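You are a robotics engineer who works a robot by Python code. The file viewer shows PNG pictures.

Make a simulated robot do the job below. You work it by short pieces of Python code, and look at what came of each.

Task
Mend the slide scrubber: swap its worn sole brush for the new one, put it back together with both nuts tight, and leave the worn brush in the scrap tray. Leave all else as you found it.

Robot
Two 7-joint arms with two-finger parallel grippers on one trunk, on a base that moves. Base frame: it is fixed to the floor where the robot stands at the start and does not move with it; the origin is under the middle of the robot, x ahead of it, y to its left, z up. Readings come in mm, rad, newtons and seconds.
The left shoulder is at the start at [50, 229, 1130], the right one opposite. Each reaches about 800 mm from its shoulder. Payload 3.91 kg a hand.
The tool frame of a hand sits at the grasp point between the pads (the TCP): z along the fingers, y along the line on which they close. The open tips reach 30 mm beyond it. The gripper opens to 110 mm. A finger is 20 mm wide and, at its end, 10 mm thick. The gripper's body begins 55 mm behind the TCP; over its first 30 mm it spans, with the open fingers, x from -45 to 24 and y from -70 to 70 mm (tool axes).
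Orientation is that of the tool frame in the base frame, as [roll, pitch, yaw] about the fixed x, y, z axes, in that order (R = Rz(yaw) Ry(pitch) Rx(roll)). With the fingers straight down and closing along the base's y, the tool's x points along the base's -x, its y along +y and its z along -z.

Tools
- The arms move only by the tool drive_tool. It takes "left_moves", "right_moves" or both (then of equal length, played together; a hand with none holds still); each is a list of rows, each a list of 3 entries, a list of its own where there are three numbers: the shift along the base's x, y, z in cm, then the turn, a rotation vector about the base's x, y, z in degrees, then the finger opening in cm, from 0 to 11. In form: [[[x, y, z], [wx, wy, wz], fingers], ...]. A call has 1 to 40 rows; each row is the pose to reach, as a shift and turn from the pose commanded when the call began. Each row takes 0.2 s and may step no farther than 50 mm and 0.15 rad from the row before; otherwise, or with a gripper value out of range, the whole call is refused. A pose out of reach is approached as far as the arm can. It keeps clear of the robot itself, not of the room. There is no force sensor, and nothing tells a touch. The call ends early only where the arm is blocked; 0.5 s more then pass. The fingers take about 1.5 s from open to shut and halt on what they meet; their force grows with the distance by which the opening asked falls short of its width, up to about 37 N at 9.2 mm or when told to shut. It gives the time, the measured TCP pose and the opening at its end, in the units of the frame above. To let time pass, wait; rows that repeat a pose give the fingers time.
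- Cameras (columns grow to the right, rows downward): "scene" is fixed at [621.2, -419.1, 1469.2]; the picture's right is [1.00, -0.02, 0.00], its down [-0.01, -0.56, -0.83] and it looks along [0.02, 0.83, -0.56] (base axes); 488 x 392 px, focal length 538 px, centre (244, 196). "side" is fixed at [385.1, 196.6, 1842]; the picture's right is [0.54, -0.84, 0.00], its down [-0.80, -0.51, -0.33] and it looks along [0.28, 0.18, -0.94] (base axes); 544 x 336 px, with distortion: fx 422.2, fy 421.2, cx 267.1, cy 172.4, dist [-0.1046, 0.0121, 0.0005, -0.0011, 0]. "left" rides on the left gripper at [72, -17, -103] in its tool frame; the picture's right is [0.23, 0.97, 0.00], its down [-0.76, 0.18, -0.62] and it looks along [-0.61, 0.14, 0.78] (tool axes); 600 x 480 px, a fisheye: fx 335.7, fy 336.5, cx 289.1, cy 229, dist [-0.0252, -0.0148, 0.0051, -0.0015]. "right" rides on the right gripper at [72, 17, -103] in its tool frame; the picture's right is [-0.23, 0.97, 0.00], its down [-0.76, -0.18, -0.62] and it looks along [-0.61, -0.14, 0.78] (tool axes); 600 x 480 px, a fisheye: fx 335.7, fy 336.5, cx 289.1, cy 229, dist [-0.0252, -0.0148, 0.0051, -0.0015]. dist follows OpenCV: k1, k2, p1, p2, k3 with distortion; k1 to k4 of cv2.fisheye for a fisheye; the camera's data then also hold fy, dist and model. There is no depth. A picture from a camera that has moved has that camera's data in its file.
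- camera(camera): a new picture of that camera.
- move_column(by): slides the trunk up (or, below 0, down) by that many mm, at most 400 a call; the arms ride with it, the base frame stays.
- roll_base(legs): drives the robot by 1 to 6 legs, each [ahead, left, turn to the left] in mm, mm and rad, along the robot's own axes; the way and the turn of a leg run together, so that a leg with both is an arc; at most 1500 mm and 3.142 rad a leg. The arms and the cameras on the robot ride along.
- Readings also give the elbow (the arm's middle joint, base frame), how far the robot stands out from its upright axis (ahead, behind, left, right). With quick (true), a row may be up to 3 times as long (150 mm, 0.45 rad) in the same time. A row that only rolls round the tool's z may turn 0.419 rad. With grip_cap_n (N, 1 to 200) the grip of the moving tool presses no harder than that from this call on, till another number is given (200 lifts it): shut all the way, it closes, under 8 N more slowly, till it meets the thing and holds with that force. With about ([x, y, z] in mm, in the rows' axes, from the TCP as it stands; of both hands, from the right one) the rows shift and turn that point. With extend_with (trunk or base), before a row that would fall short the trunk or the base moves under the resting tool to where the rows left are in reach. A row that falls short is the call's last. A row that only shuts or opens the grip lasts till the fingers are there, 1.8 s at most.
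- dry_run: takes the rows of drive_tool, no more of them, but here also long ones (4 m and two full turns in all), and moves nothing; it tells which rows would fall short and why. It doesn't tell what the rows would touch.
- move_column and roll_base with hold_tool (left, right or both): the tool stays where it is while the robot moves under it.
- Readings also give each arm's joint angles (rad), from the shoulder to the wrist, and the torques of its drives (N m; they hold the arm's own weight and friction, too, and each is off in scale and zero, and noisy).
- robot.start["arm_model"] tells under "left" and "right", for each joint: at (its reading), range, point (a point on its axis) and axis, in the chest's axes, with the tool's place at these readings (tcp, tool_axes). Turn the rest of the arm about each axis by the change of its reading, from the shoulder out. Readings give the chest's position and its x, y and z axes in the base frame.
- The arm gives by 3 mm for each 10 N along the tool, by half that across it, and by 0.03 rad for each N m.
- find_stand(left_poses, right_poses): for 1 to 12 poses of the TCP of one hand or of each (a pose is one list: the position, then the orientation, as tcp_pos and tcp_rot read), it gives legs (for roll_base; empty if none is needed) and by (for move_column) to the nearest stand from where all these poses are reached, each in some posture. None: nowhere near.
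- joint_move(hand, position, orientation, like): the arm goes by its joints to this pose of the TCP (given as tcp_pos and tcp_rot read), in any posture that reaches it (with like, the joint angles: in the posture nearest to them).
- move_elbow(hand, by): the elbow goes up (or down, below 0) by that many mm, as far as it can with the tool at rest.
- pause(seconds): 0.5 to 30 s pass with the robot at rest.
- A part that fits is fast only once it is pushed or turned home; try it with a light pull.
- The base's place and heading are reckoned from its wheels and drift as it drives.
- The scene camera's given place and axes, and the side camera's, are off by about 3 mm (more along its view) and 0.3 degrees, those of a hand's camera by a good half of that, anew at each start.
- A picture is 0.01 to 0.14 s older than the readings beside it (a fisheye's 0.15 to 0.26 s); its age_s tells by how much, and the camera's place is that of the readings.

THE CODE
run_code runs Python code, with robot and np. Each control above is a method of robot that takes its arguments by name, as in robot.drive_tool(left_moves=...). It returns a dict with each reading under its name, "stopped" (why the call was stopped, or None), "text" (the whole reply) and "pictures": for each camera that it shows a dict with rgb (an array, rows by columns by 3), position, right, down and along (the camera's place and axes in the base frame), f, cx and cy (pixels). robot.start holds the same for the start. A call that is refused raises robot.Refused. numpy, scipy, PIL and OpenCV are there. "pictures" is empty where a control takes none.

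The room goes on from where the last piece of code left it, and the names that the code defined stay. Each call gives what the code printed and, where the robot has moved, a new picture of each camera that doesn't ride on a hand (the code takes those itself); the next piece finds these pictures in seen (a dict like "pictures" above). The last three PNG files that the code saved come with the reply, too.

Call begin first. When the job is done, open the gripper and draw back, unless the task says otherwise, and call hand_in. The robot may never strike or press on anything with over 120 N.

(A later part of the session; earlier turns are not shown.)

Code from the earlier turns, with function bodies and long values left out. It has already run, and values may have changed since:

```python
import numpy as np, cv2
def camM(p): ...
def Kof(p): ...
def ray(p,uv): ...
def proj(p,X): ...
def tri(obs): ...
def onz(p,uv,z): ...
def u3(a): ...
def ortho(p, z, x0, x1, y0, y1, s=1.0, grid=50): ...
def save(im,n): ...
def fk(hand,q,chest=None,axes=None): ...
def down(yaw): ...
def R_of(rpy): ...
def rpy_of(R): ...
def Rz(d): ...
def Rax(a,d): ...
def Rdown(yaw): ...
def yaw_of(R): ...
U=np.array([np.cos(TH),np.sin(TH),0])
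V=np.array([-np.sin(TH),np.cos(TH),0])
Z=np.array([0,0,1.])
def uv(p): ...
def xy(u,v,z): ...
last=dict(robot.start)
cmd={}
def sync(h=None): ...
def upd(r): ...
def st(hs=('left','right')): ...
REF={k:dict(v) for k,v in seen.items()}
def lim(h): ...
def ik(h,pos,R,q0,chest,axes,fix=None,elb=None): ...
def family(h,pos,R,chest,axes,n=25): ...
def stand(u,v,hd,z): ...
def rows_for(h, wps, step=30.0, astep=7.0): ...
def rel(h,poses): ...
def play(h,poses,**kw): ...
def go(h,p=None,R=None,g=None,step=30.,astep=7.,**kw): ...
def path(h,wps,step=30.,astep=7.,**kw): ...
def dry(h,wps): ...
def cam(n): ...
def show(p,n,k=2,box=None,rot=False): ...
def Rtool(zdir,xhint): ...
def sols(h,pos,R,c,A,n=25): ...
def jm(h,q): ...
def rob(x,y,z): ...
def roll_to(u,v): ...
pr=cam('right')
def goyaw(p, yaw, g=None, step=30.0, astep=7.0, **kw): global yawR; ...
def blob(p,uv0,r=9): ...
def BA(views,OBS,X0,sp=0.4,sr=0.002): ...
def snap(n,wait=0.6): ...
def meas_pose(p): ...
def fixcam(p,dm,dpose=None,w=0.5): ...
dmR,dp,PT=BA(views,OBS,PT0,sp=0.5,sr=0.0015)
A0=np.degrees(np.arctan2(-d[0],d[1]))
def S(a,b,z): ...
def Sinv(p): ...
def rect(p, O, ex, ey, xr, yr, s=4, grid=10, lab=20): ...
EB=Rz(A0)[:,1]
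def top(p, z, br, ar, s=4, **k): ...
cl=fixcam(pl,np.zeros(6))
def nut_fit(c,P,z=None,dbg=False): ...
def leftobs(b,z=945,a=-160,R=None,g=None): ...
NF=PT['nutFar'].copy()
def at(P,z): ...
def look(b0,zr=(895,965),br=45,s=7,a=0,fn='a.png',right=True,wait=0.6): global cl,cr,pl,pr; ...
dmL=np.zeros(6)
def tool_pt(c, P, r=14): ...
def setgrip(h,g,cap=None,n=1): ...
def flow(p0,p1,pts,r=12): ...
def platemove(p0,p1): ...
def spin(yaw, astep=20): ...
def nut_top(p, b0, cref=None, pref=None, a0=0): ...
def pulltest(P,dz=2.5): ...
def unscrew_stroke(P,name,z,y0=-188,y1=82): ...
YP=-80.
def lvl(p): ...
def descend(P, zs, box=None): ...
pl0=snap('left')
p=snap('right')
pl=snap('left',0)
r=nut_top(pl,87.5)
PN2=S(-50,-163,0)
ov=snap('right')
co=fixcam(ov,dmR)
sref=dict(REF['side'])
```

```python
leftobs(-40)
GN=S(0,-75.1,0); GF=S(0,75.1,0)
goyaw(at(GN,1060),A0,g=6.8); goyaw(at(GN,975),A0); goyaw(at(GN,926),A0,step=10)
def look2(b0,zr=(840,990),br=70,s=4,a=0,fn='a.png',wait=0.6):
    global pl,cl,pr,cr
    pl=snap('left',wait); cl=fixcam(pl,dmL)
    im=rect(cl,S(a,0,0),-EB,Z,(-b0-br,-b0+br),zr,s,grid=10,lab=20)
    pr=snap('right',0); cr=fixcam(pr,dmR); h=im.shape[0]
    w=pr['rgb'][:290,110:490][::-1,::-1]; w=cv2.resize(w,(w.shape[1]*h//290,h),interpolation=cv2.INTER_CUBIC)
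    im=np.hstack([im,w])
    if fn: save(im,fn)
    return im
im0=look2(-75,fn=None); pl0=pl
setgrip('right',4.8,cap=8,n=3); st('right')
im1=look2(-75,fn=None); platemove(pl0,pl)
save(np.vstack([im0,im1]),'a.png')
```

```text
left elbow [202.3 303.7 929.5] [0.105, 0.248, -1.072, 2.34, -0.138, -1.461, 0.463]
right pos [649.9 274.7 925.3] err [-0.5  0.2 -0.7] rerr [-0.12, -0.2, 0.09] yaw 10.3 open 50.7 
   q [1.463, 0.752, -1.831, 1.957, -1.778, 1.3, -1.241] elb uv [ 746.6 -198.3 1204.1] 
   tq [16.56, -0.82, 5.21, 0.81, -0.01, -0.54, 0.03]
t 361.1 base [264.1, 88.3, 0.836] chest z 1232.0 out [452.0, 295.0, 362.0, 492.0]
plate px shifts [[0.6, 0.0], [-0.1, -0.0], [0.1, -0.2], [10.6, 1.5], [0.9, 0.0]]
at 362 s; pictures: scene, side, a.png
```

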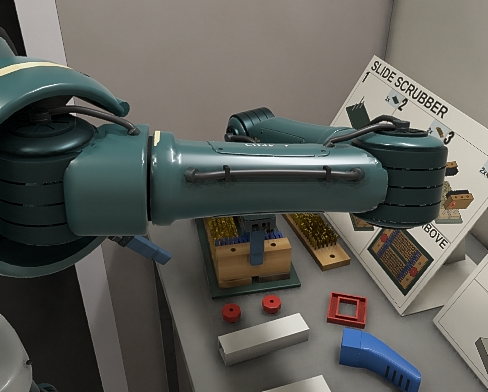

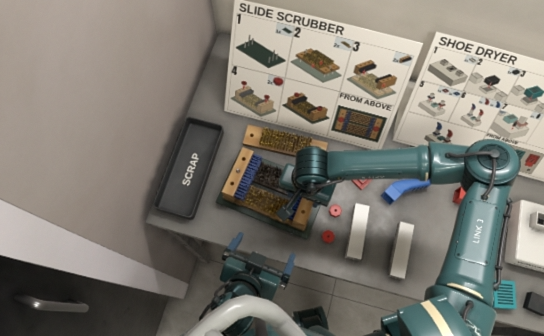

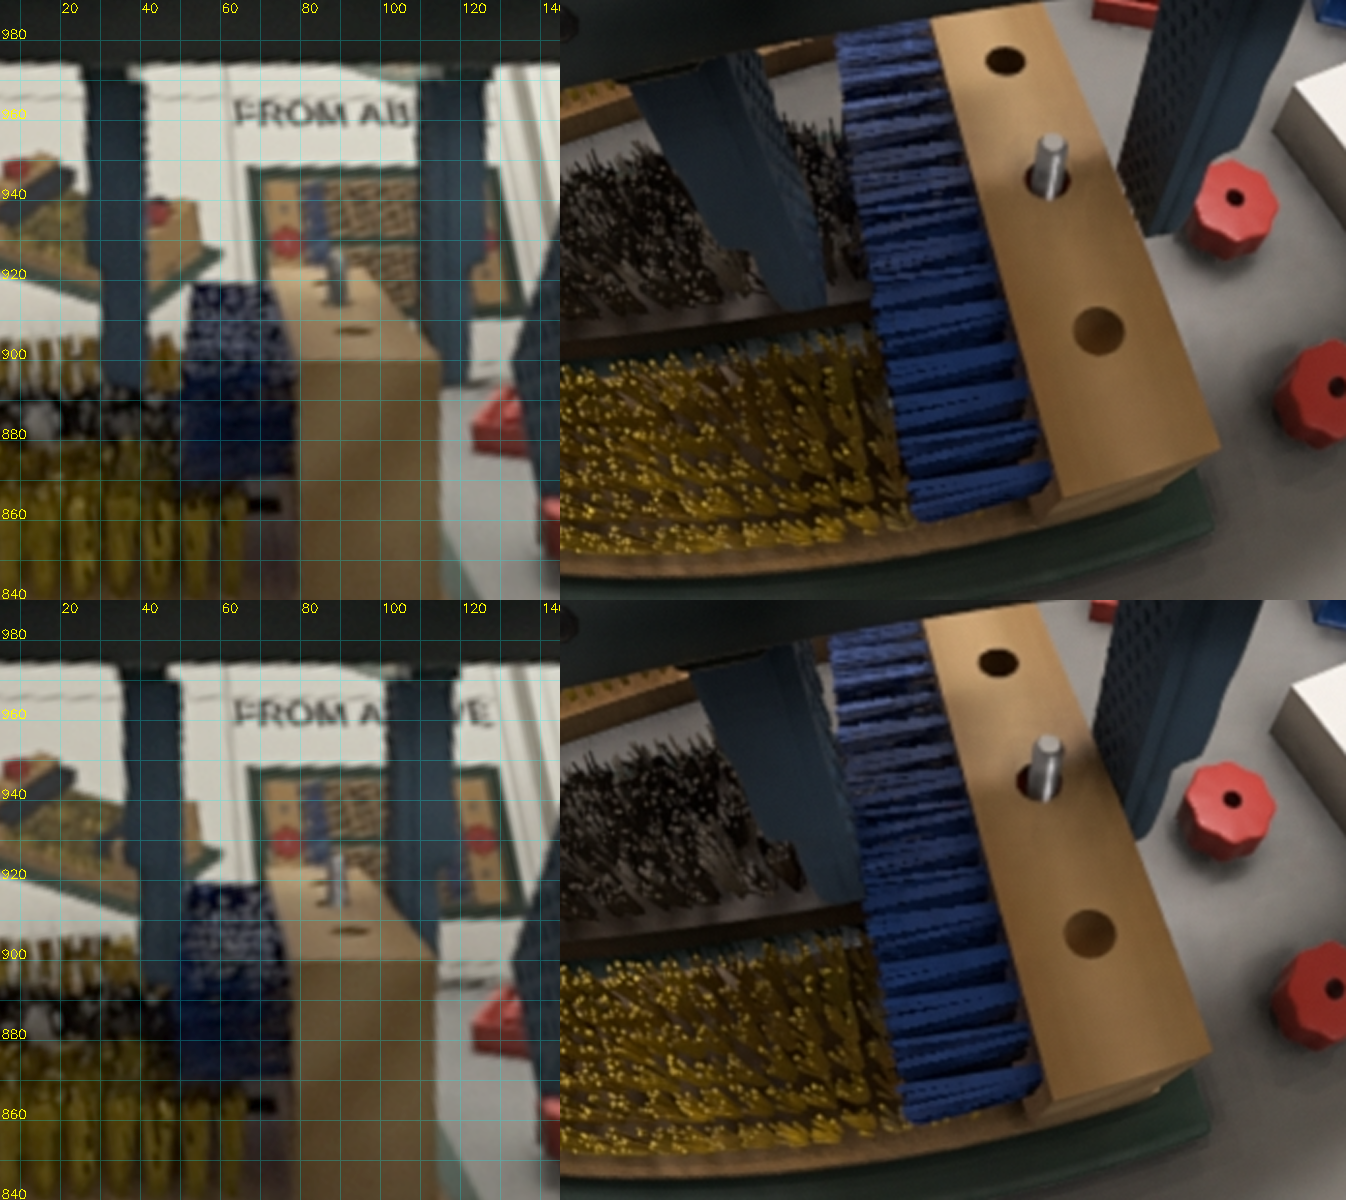

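```python
GN=S(0,-76.2,0); GF=S(0,76.2,0)
goyaw(at(GN,926),A0); setgrip('right',0,cap=30,n=3); st('right')
im0=look2(-75,fn=None); refN=dict(pr=pr,pl=pl)
goyaw(at(GN,936),A0,step=3)
im1=look2(-75,fn=None); platemove(pl0,pl); st('right')
save(np.vstack([im0,im1]),'a.png')
```

```text
right pos [650.2 274.6 925.4] err [-0.4  1.2 -0.6] rerr [-0.16, 0.03, 0.09] yaw 10.3 open 50.2 
   q [1.461, 0.756, -1.829, 1.955, -1.772, 1.299, -1.248] elb uv [ 744.9 -199.4 1197.9] 
   tq [15.91, -0.13, 4.54, 1.25, 0.17, -0.12, -0.01]
t 363.1 base [264.1, 88.3, 0.836] chest z 1232.0 out [452.0, 295.0, 362.0, 493.0]
plate px shifts [[-0.3, -0.2], [0.5, -0.2], [0.0, 0.2], [9.3, 4.5], [0.6, 1.0]]
right pos [649.9 272.9 935.7] err [-0.7 -0.5 -0.3] rerr [-0.26, 0.3, 0.1] yaw 10.3 open 50.2 
   q [1.477, 0.763, -1.817, 1.967, -1.752, 1.314, -1.248] elb uv [ 746.4 -200.3 1204.5] 
   tq [16.71, -0.12, 5.09, 1.33, 0.18, -0.05, -0.01]
t 365.5 base [264.1, 88.3, 0.836] chest z 1232.0 out [452.0, 295.0, 362.0, 494.0]
at 366 s; pictures: scene, side, a.png
```

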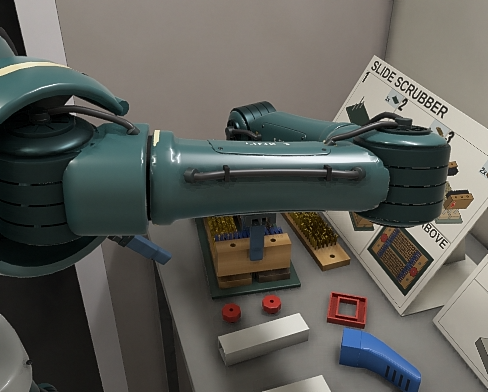

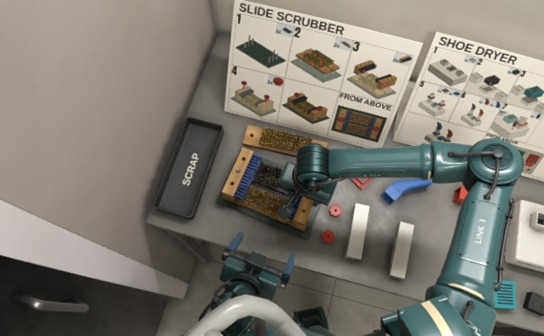

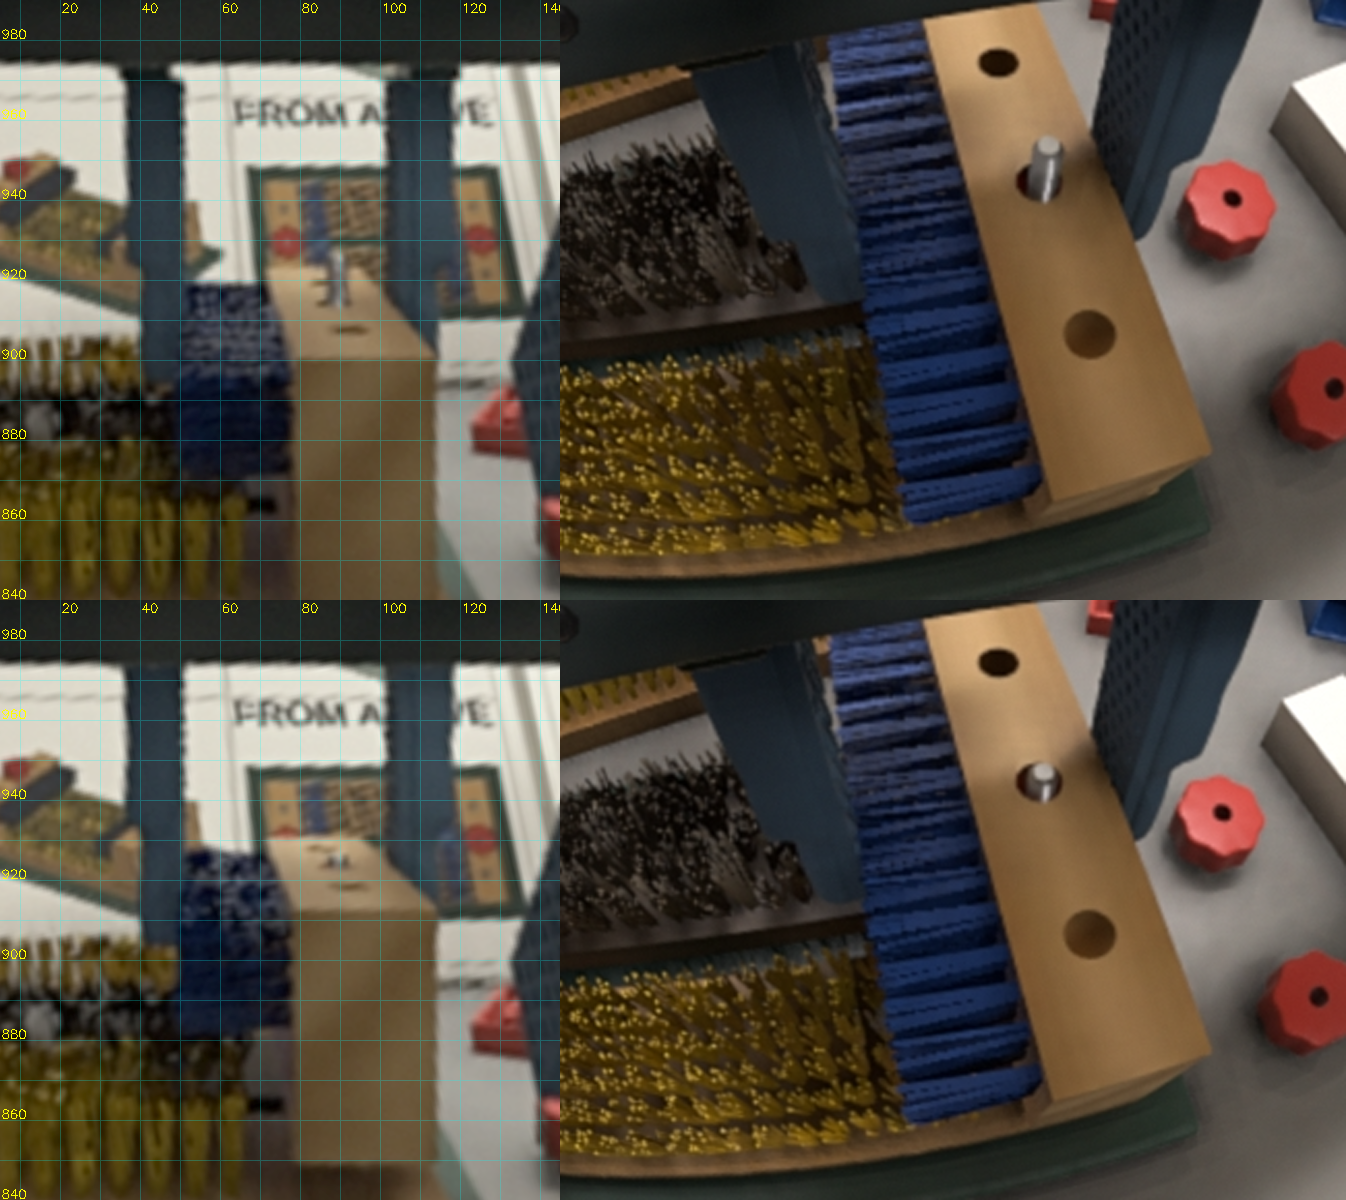

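```python
goyaw(at(GN,965),A0,step=6); im0=look2(-75,fn=None); refN['965']=(pr,pl)
goyaw(at(GN,993),A0,step=6); im1=look2(-75,fn=None); refN['993']=(pr,pl); platemove(pl0,pl); st('right')
save(np.vstack([im0,im1]),'a.png')
```

```text
plate px shifts [[-0.0, -0.0], [0.7, -0.5], [0.0, -0.0], [-12.4, 4.9], [20.2, 22.7]]
right pos [650.3 272.3 992.5] err [-0.3 -1.1 -0.5] rerr [-0.24, 0.19, 0.1] yaw 10.3 open 50.2 
   q [1.574, 0.791, -1.742, 2.023, -1.637, 1.421, -1.248] elb uv [ 746.4 -208.1 1231. ] 
   tq [15.64, -0.89, 5.19, 0.53, 0.16, -0.01, 0.05]
t 369.5 base [264.1, 88.3, 0.836] chest z 1232.0 out [451.0, 295.0, 362.0, 499.0]
at 370 s; pictures: scene, side, a.png
```

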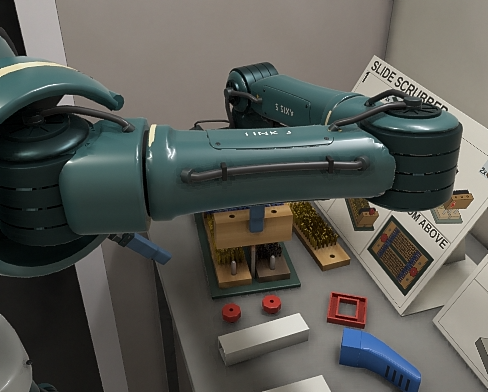

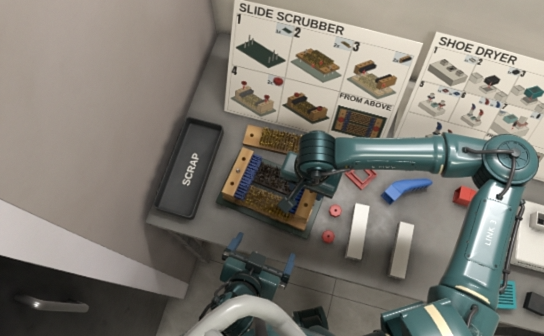

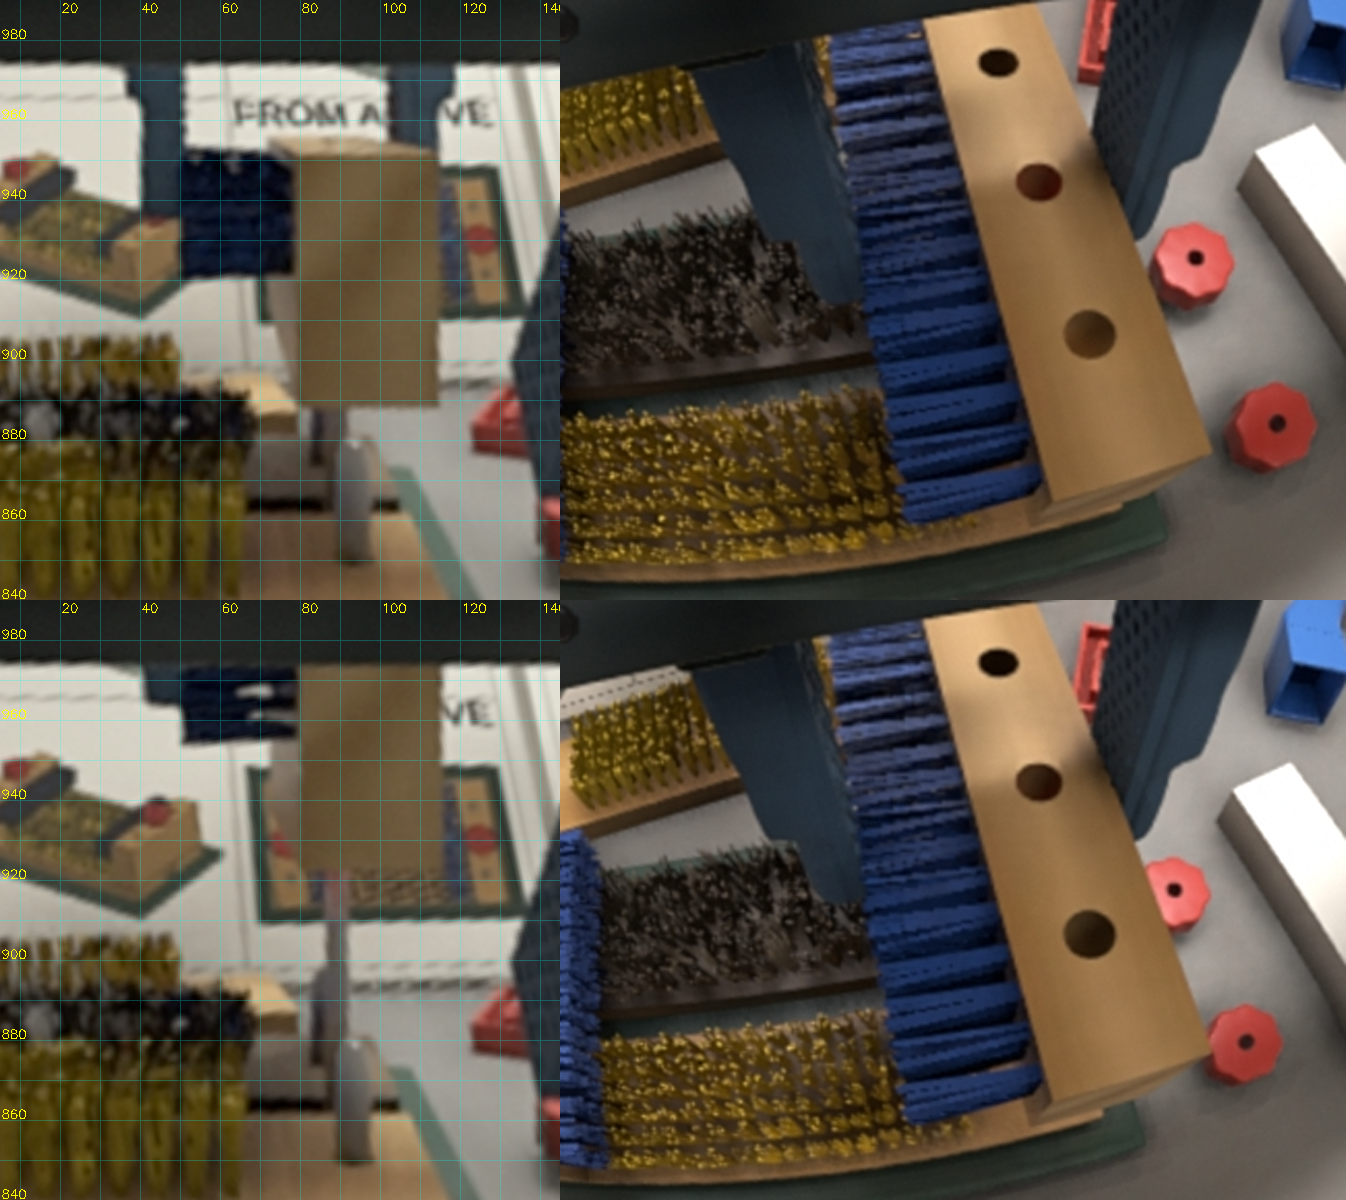

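```python
PS1=S(58,-412,0)
goyaw(at(GN,1012),A0,step=10)
t=dry('right',[(at(PS1,1012),None,None),(at(PS1,902),None,None)])
if 'every row' in t:
    goyaw(at(PS1,1012),A0); goyaw(at(PS1,940),A0,step=20)
    p=snap('right'); show(p,'r.png',2,box=(0,0,600,300),rot=True); st('right')
```

```text
every row is in reach
right pos [767.4 -46.2 940.1] err [0.3 0.6 0.1] rerr [0.19, -0.2, 0.21] yaw 10.4 open 50.2 
   q [1.581, 1.934, -1.946, 2.189, -1.794, 1.276, -2.196] elb uv [ 518.  -458.1 1219. ] 
   tq [3.25, -0.42, 4.45, 1.65, 0.13, 0.02, 0.02]
t 375.0 base [264.1, 88.3, 0.836] chest z 1228.5 out [355.0, 295.0, 361.0, 585.0]
at 375 s; pictures: scene, side, r.png
```

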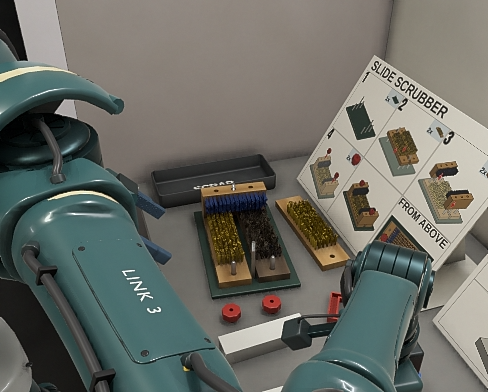

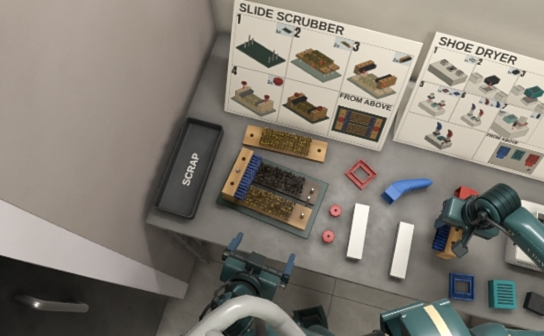

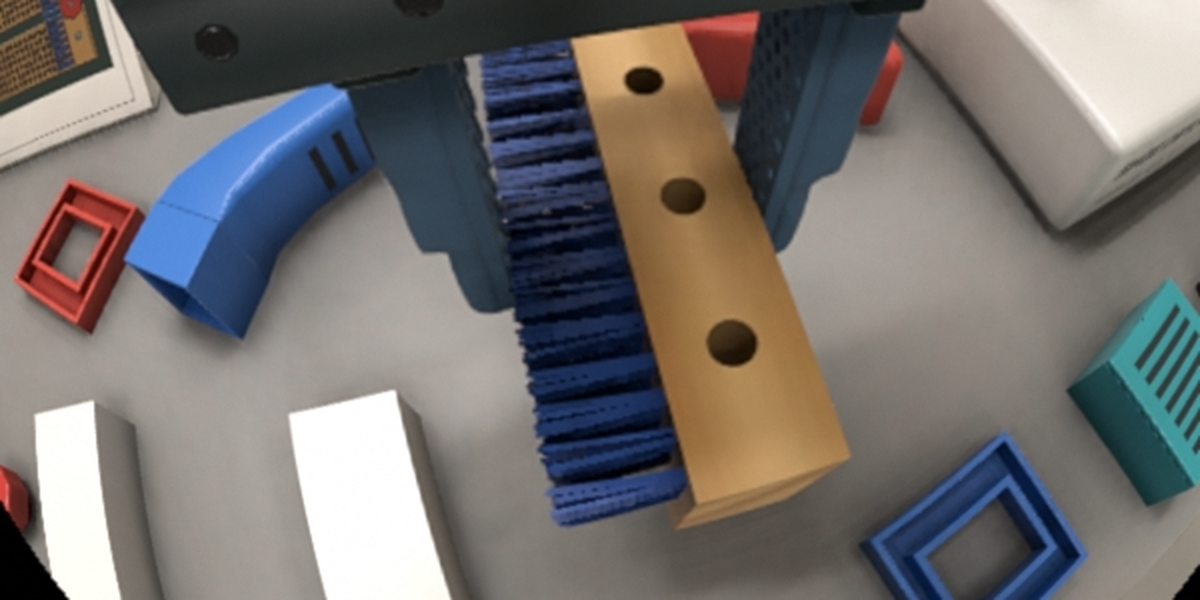

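```python
goyaw(at(PS1,910),A0,step=10)
for z in (905,903,901.5):
    goyaw(at(PS1,z),A0,step=3); p=snap('right',0.5); print(z,lvl(p)[2].round(1),last['right_joint torques'][:4])
goyaw(at(PS1,902.3),A0); pa=snap('right')
setgrip('right',6.8); pb=snap('right'); ps1=pb
goyaw(at(PS1,975),A0,step=15); pc=snap('right')
save(np.hstack([q['rgb'][:290,130:470][::-1,::-1] for q in (pa,pb,pc)]),'a.png')
```

```text
905 903.5 [3.31, -0.25, 4.49, 1.83]
903 903.0 [2.91, 0.24, 4.16, 1.46]
901.5 901.6 [2.78, 0.13, 3.85, 1.48]
at 383 s; pictures: scene, side, a.png
```

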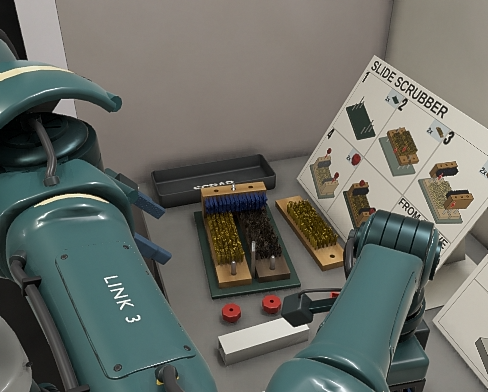

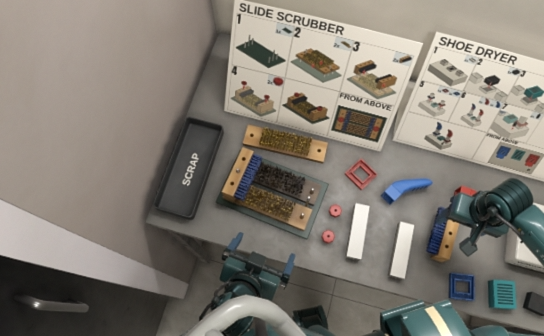

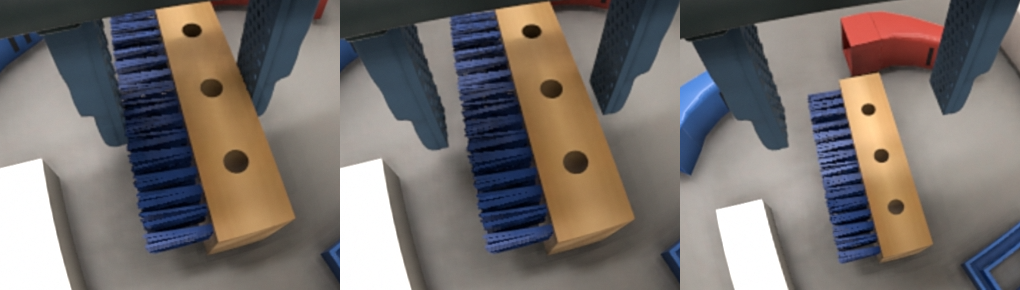

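```python
goyaw(at(PS1,1020),A0); goyaw(S(-10,-275,1000),A0); p=snap('right'); c=fixcam(p,dmR)
save(top(c,868,(170,380),(-100,90),4,grid=10,lab=20),'b.png')
goyaw(S(-10,-275,1020),A0); goyaw(at(GF,1020),A0)
leftobs(20); upd(robot.move_elbow(hand='left',by=-20)); print(uv(last['left_elbow']))
goyaw(at(GF,975),A0); goyaw(at(GF,926),A0,step=10)
im0=look2(75,fn=None); pl0=pl
setgrip('right',0,cap=30,n=3); st('right')
im1=look2(75,fn=None); platemove(pl0,pl); refF=dict(pr=pr,pl=pl)
save(np.vstack([im0,im1]),'a.png')
```

```text
left elbow [189.8 347.  944.4] [0.148, 0.396, -0.916, 2.367, 0.072, -1.384, 0.424]
[171.9 288.9 927.3]
right pos [620.9 422.9 926.9] err [-2.7 -0.5  0.9] rerr [0.13, -0.21, 0.21] yaw 10.4 open 50.3 
   q [1.461, 0.284, -1.778, 1.408, -1.641, 1.319, -1.339] elb uv [ 731.9  -53.6 1195.6] 
   tq [20.53, -0.74, 4.71, 0.43, 0.12, 0.01, 0.02]
t 396.1 base [264.1, 88.3, 0.836] chest z 1229.3 out [543.0, 295.0, 366.0, 363.0]
plate px shifts [[-0.3, -0.1], [0.3, -0.1], [0.1, -0.1], [-0.1, -0.0], [0.0, 0.0]]
at 397 s; pictures: scene, side, b.png, a.png
```

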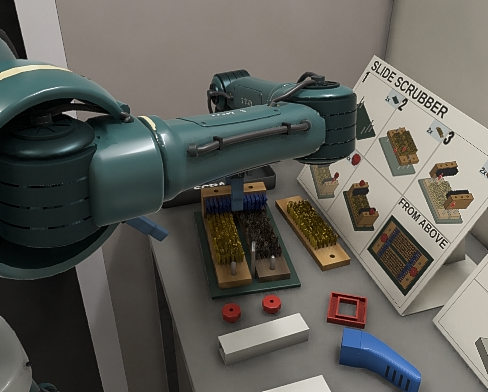

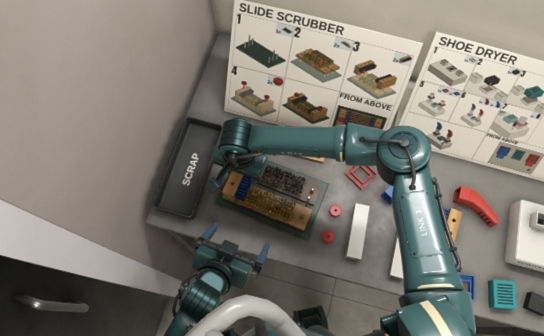

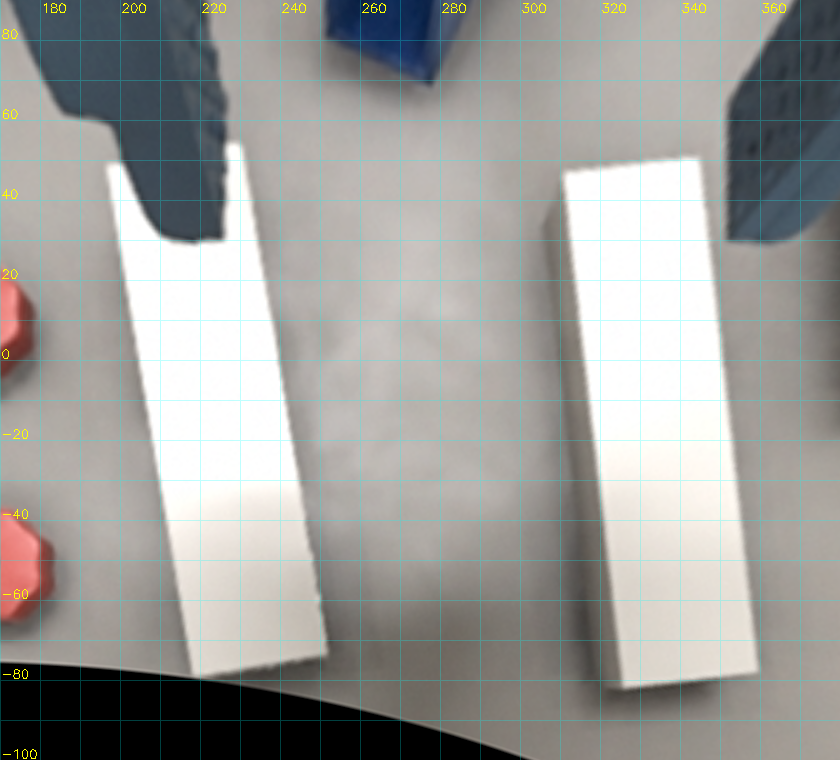

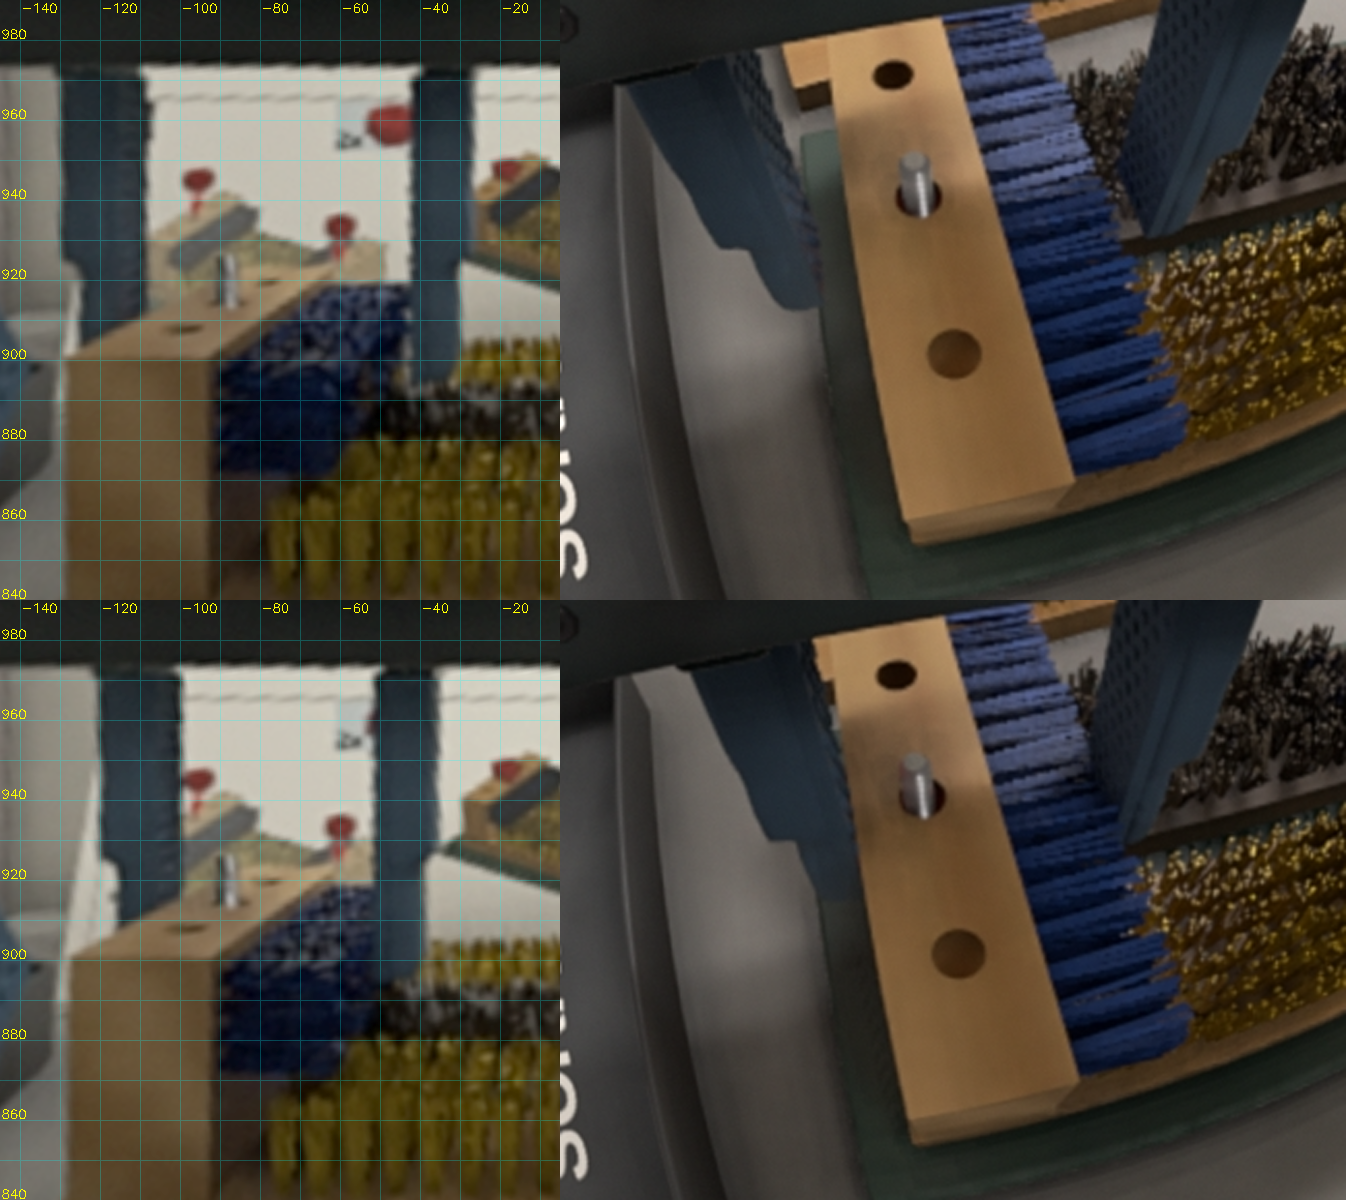

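```python
GF=S(0,76.8,0)
goyaw(at(GF,926),A0); goyaw(at(GF,937),A0,step=3); im0=look2(75,fn=None); refF['937']=(pr,pl)
goyaw(at(GF,965),A0,step=6); goyaw(at(GF,993),A0,step=6); im1=look2(75,fn=None); refF['993']=(pr,pl); platemove(pl0,pl); print(lvl(pr)-cmd['right'][0])
save(np.vstack([im0,im1]),'a.png')
```

```text
plate px shifts [[-0.9, -0.5], [0.6, -0.3], [76.3, 32.2], [-0.2, -0.0], [0.1, 0.1]]
[-0.5  1.4 -0. ]
at 402 s; pictures: scene, side, a.png
```

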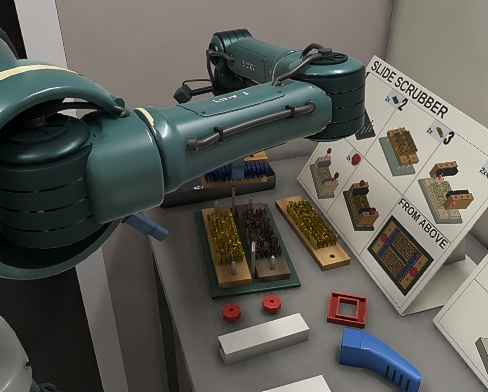

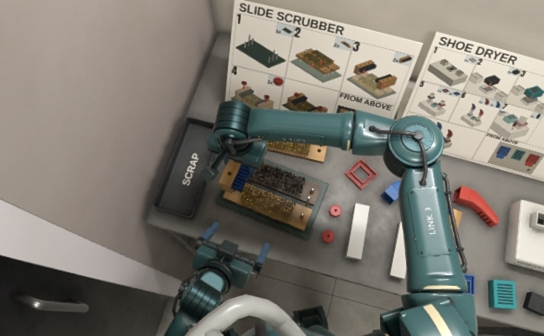

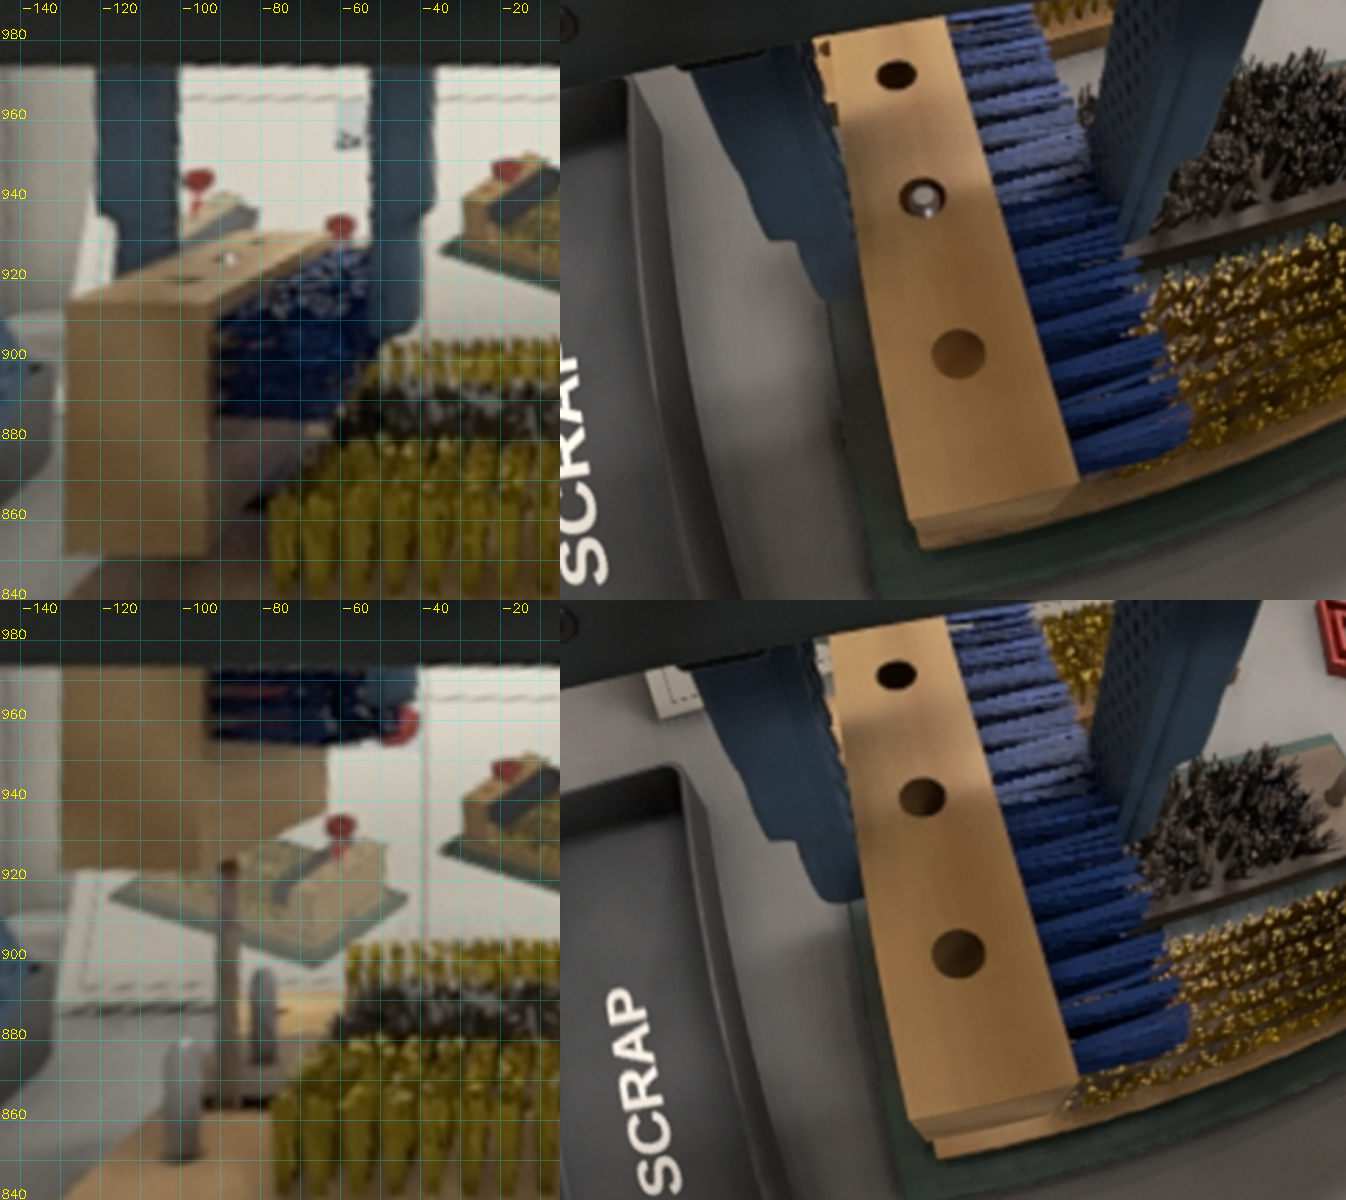

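```python
PS2=S(-8,-279,0); YS2=A0+8
goyaw(at(GF,1015),A0,step=10); goyaw(at(PS2,1015),YS2); goyaw(at(PS2,936),YS2,step=20)
p=snap('right'); show(p,'r.png',2,box=(0,0,600,300),rot=True); st('right')
```

```text
right pos [678.2  71.4 936.6] err [-0.4 -1.   0.6] rerr [0.12, 0.1, 0.23] yaw 18.4 open 50.3 
   q [1.452, 1.522, -1.908, 2.407, -1.922, 1.274, -1.686] elb uv [ 628.5 -402.9 1220.2] 
   tq [7.54, 0.29, 3.51, 2.64, 0.19, 0.04, 0.0]
t 407.8 base [264.1, 88.3, 0.836] chest z 1230.9 out [392.0, 295.0, 365.0, 601.0]
at 408 s; pictures: scene, side, r.png
```

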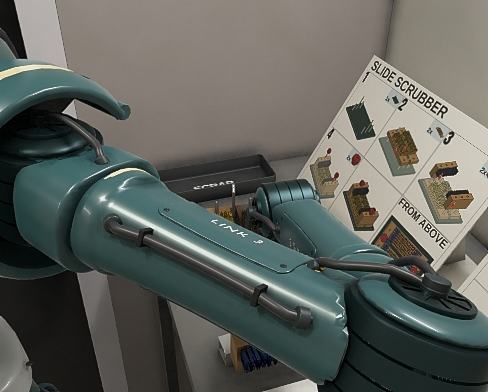

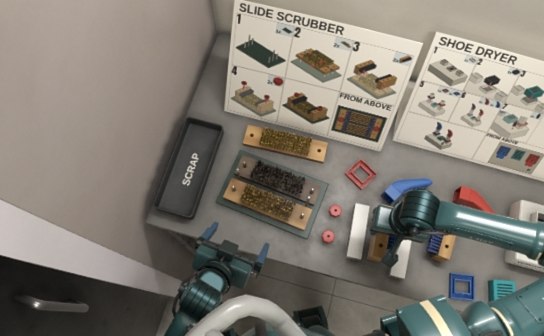

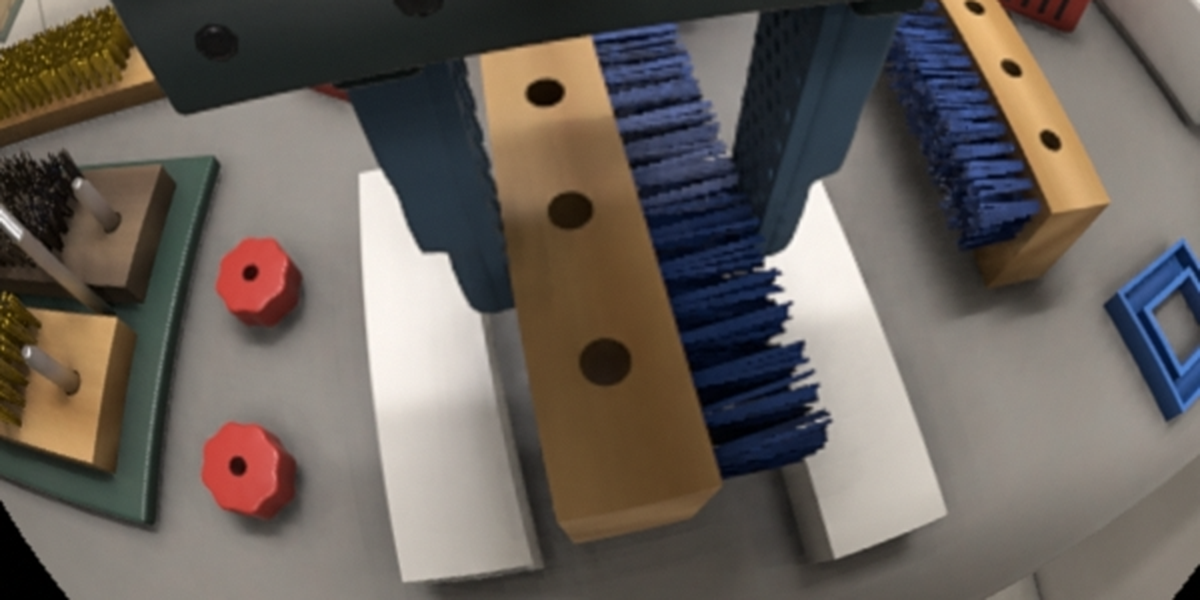

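```python
goyaw(at(PS2,910),YS2,step=8); goyaw(at(PS2,902.3),YS2,step=3); pa=snap('right'); print(lvl(pa)-cmd['right'][0])
setgrip('right',6.0); pb=snap('right'); ps2=pb
goyaw(at(PS2,935),YS2,step=8); goyaw(at(PS2,1000),YS2); pc=snap('right')
save(np.hstack([q['rgb'][:290,130:470][::-1,::-1] for q in (pa,pb,pc)]),'b.png')
v2=[]
for (a,b,z,yw) in [(60,0,1000,A0),(33,-20,1000,A0-90),(10,0,1000,A0-180),(50,30,1000,A0-235)]:
    goyaw(S(a,b,z),yw); v2.append(snap('right'))
c2=[fixcam(v,dmR) for v in v2]
save(np.vstack([top(c2[0],866,(-130,130),(-70,80),5),top(c2[2],866,(-130,130),(-70,80),5)]),'a.png')
```

```text
[-0.7 -1.5  0.1]
at 427 s; pictures: scene, side, b.png, a.png
```

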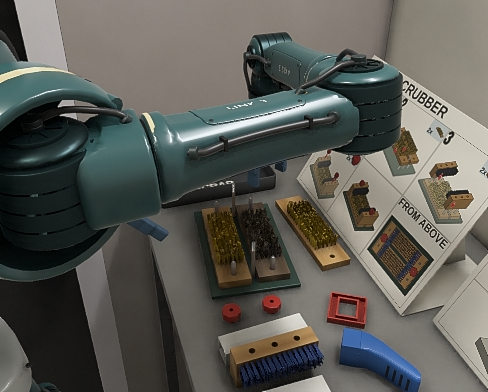

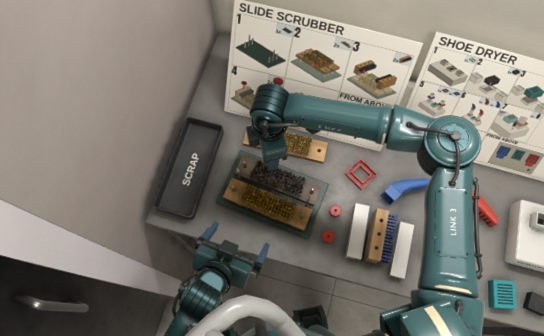

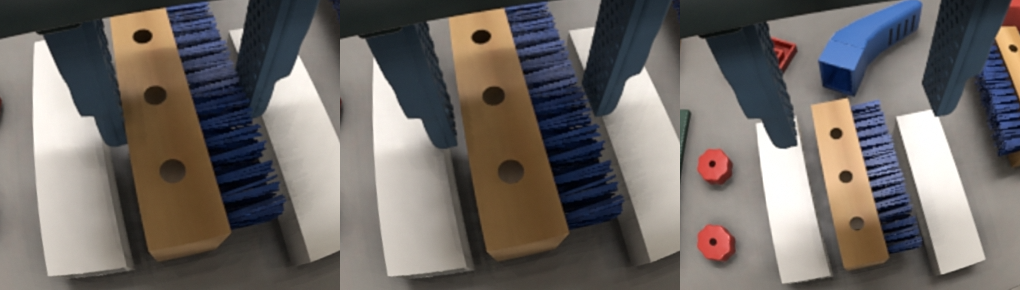

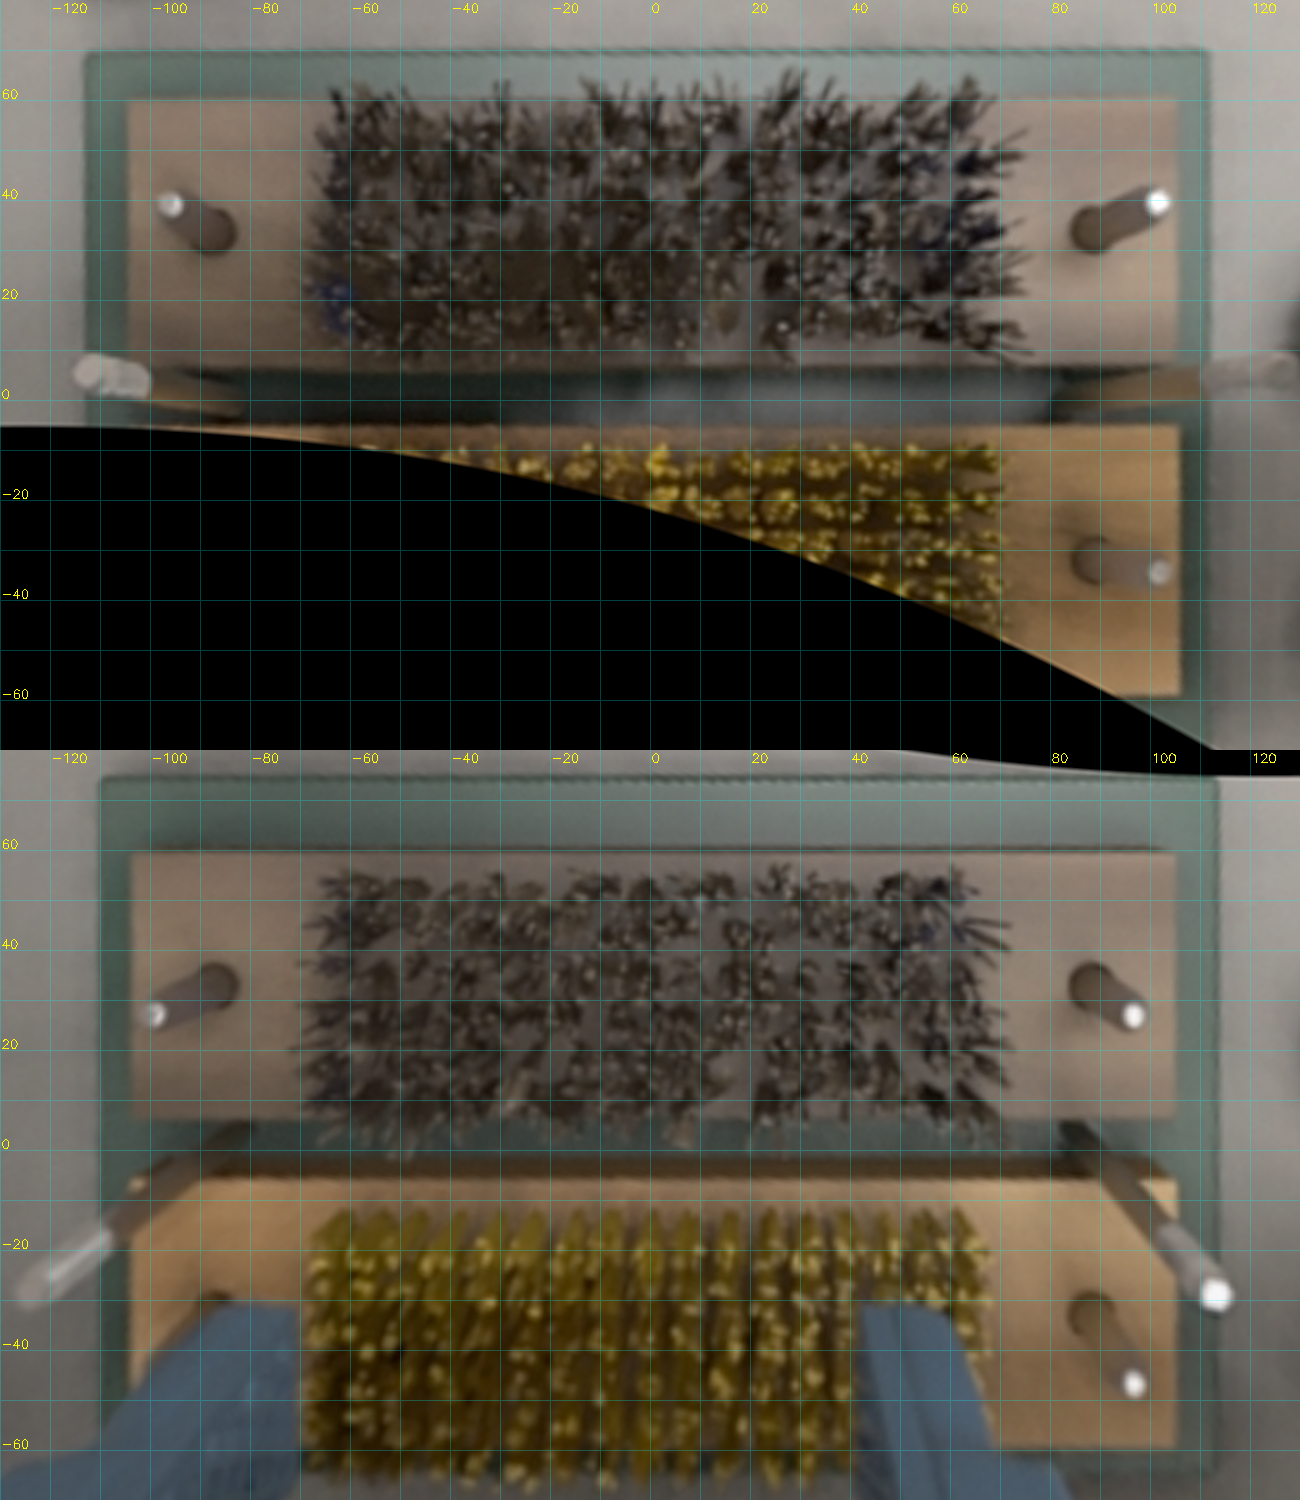

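```python
goyaw(xy(740,270,1010),-250+10) if False else None
tv=[]
for (u,v,z,yw) in [(700,270,1010,-225),(700,290,1010,-164),(760,290,1010,16),(700,260,1010,90)]:
    if not goyaw(xy(u,v,z),yw): break
    tv.append(snap('right')); print(last['right_joint angles'])
ct=[fixcam(v,dmR) for v in tv]
def topuv(c,z,vr,ur,s=3): return rect(c,z*Z,-V,U,vr,ur,s,grid=10,lab=20)
save(np.hstack([topuv(c,880,(-460,-300),(560,860)) for c in ct[1:]]),'a.png')
save(np.hstack([topuv(c,843,(-470,-310),(540,860)) for c in ct[1:]]),'b.png')
# gripper housing width from its own camera
c=ct[-1]
for q in [(90,1330),(1760,1250),(150,1095),(1642,930),(170,1125),(1630,975)]:
    d=c['bR'].T@ray(c,u3(q)); o=c['bR'].T@(c['position']-c['bp'])
    print(q,[(o+d*(x-o[0])/d[0]).round(0).tolist() for x in (20,26)])
```

```text
[1.604, 0.188, -1.716, 1.354, -1.504, 1.443, 2.78]
[1.585, 0.124, -1.693, 1.257, -1.52, 1.463, 1.686]
[1.553, 0.117, -1.648, 1.04, -1.548, 1.494, -1.658]
[1.557, 0.234, -1.646, 1.405, -1.571, 1.491, -2.698]
(90, 1330) [[20.0, -55.0, -98.0], [26.0, -47.0, -99.0]]
(1760, 1250) [[20.0, 55.0, -99.0], [26.0, 51.0, -99.0]]
(150, 1095) [[20.0, -57.0, -75.0], [26.0, -49.0, -78.0]]
(1642, 930) [[20.0, 56.0, -75.0], [26.0, 51.0, -79.0]]
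(170, 1125) [[20.0, -53.0, -78.0], [26.0, -45.0, -81.0]]
(1630, 975) [[20.0, 53.0, -78.0], [26.0, 49.0, -81.0]]
at 442 s; pictures: scene, side, a.png, b.png
```

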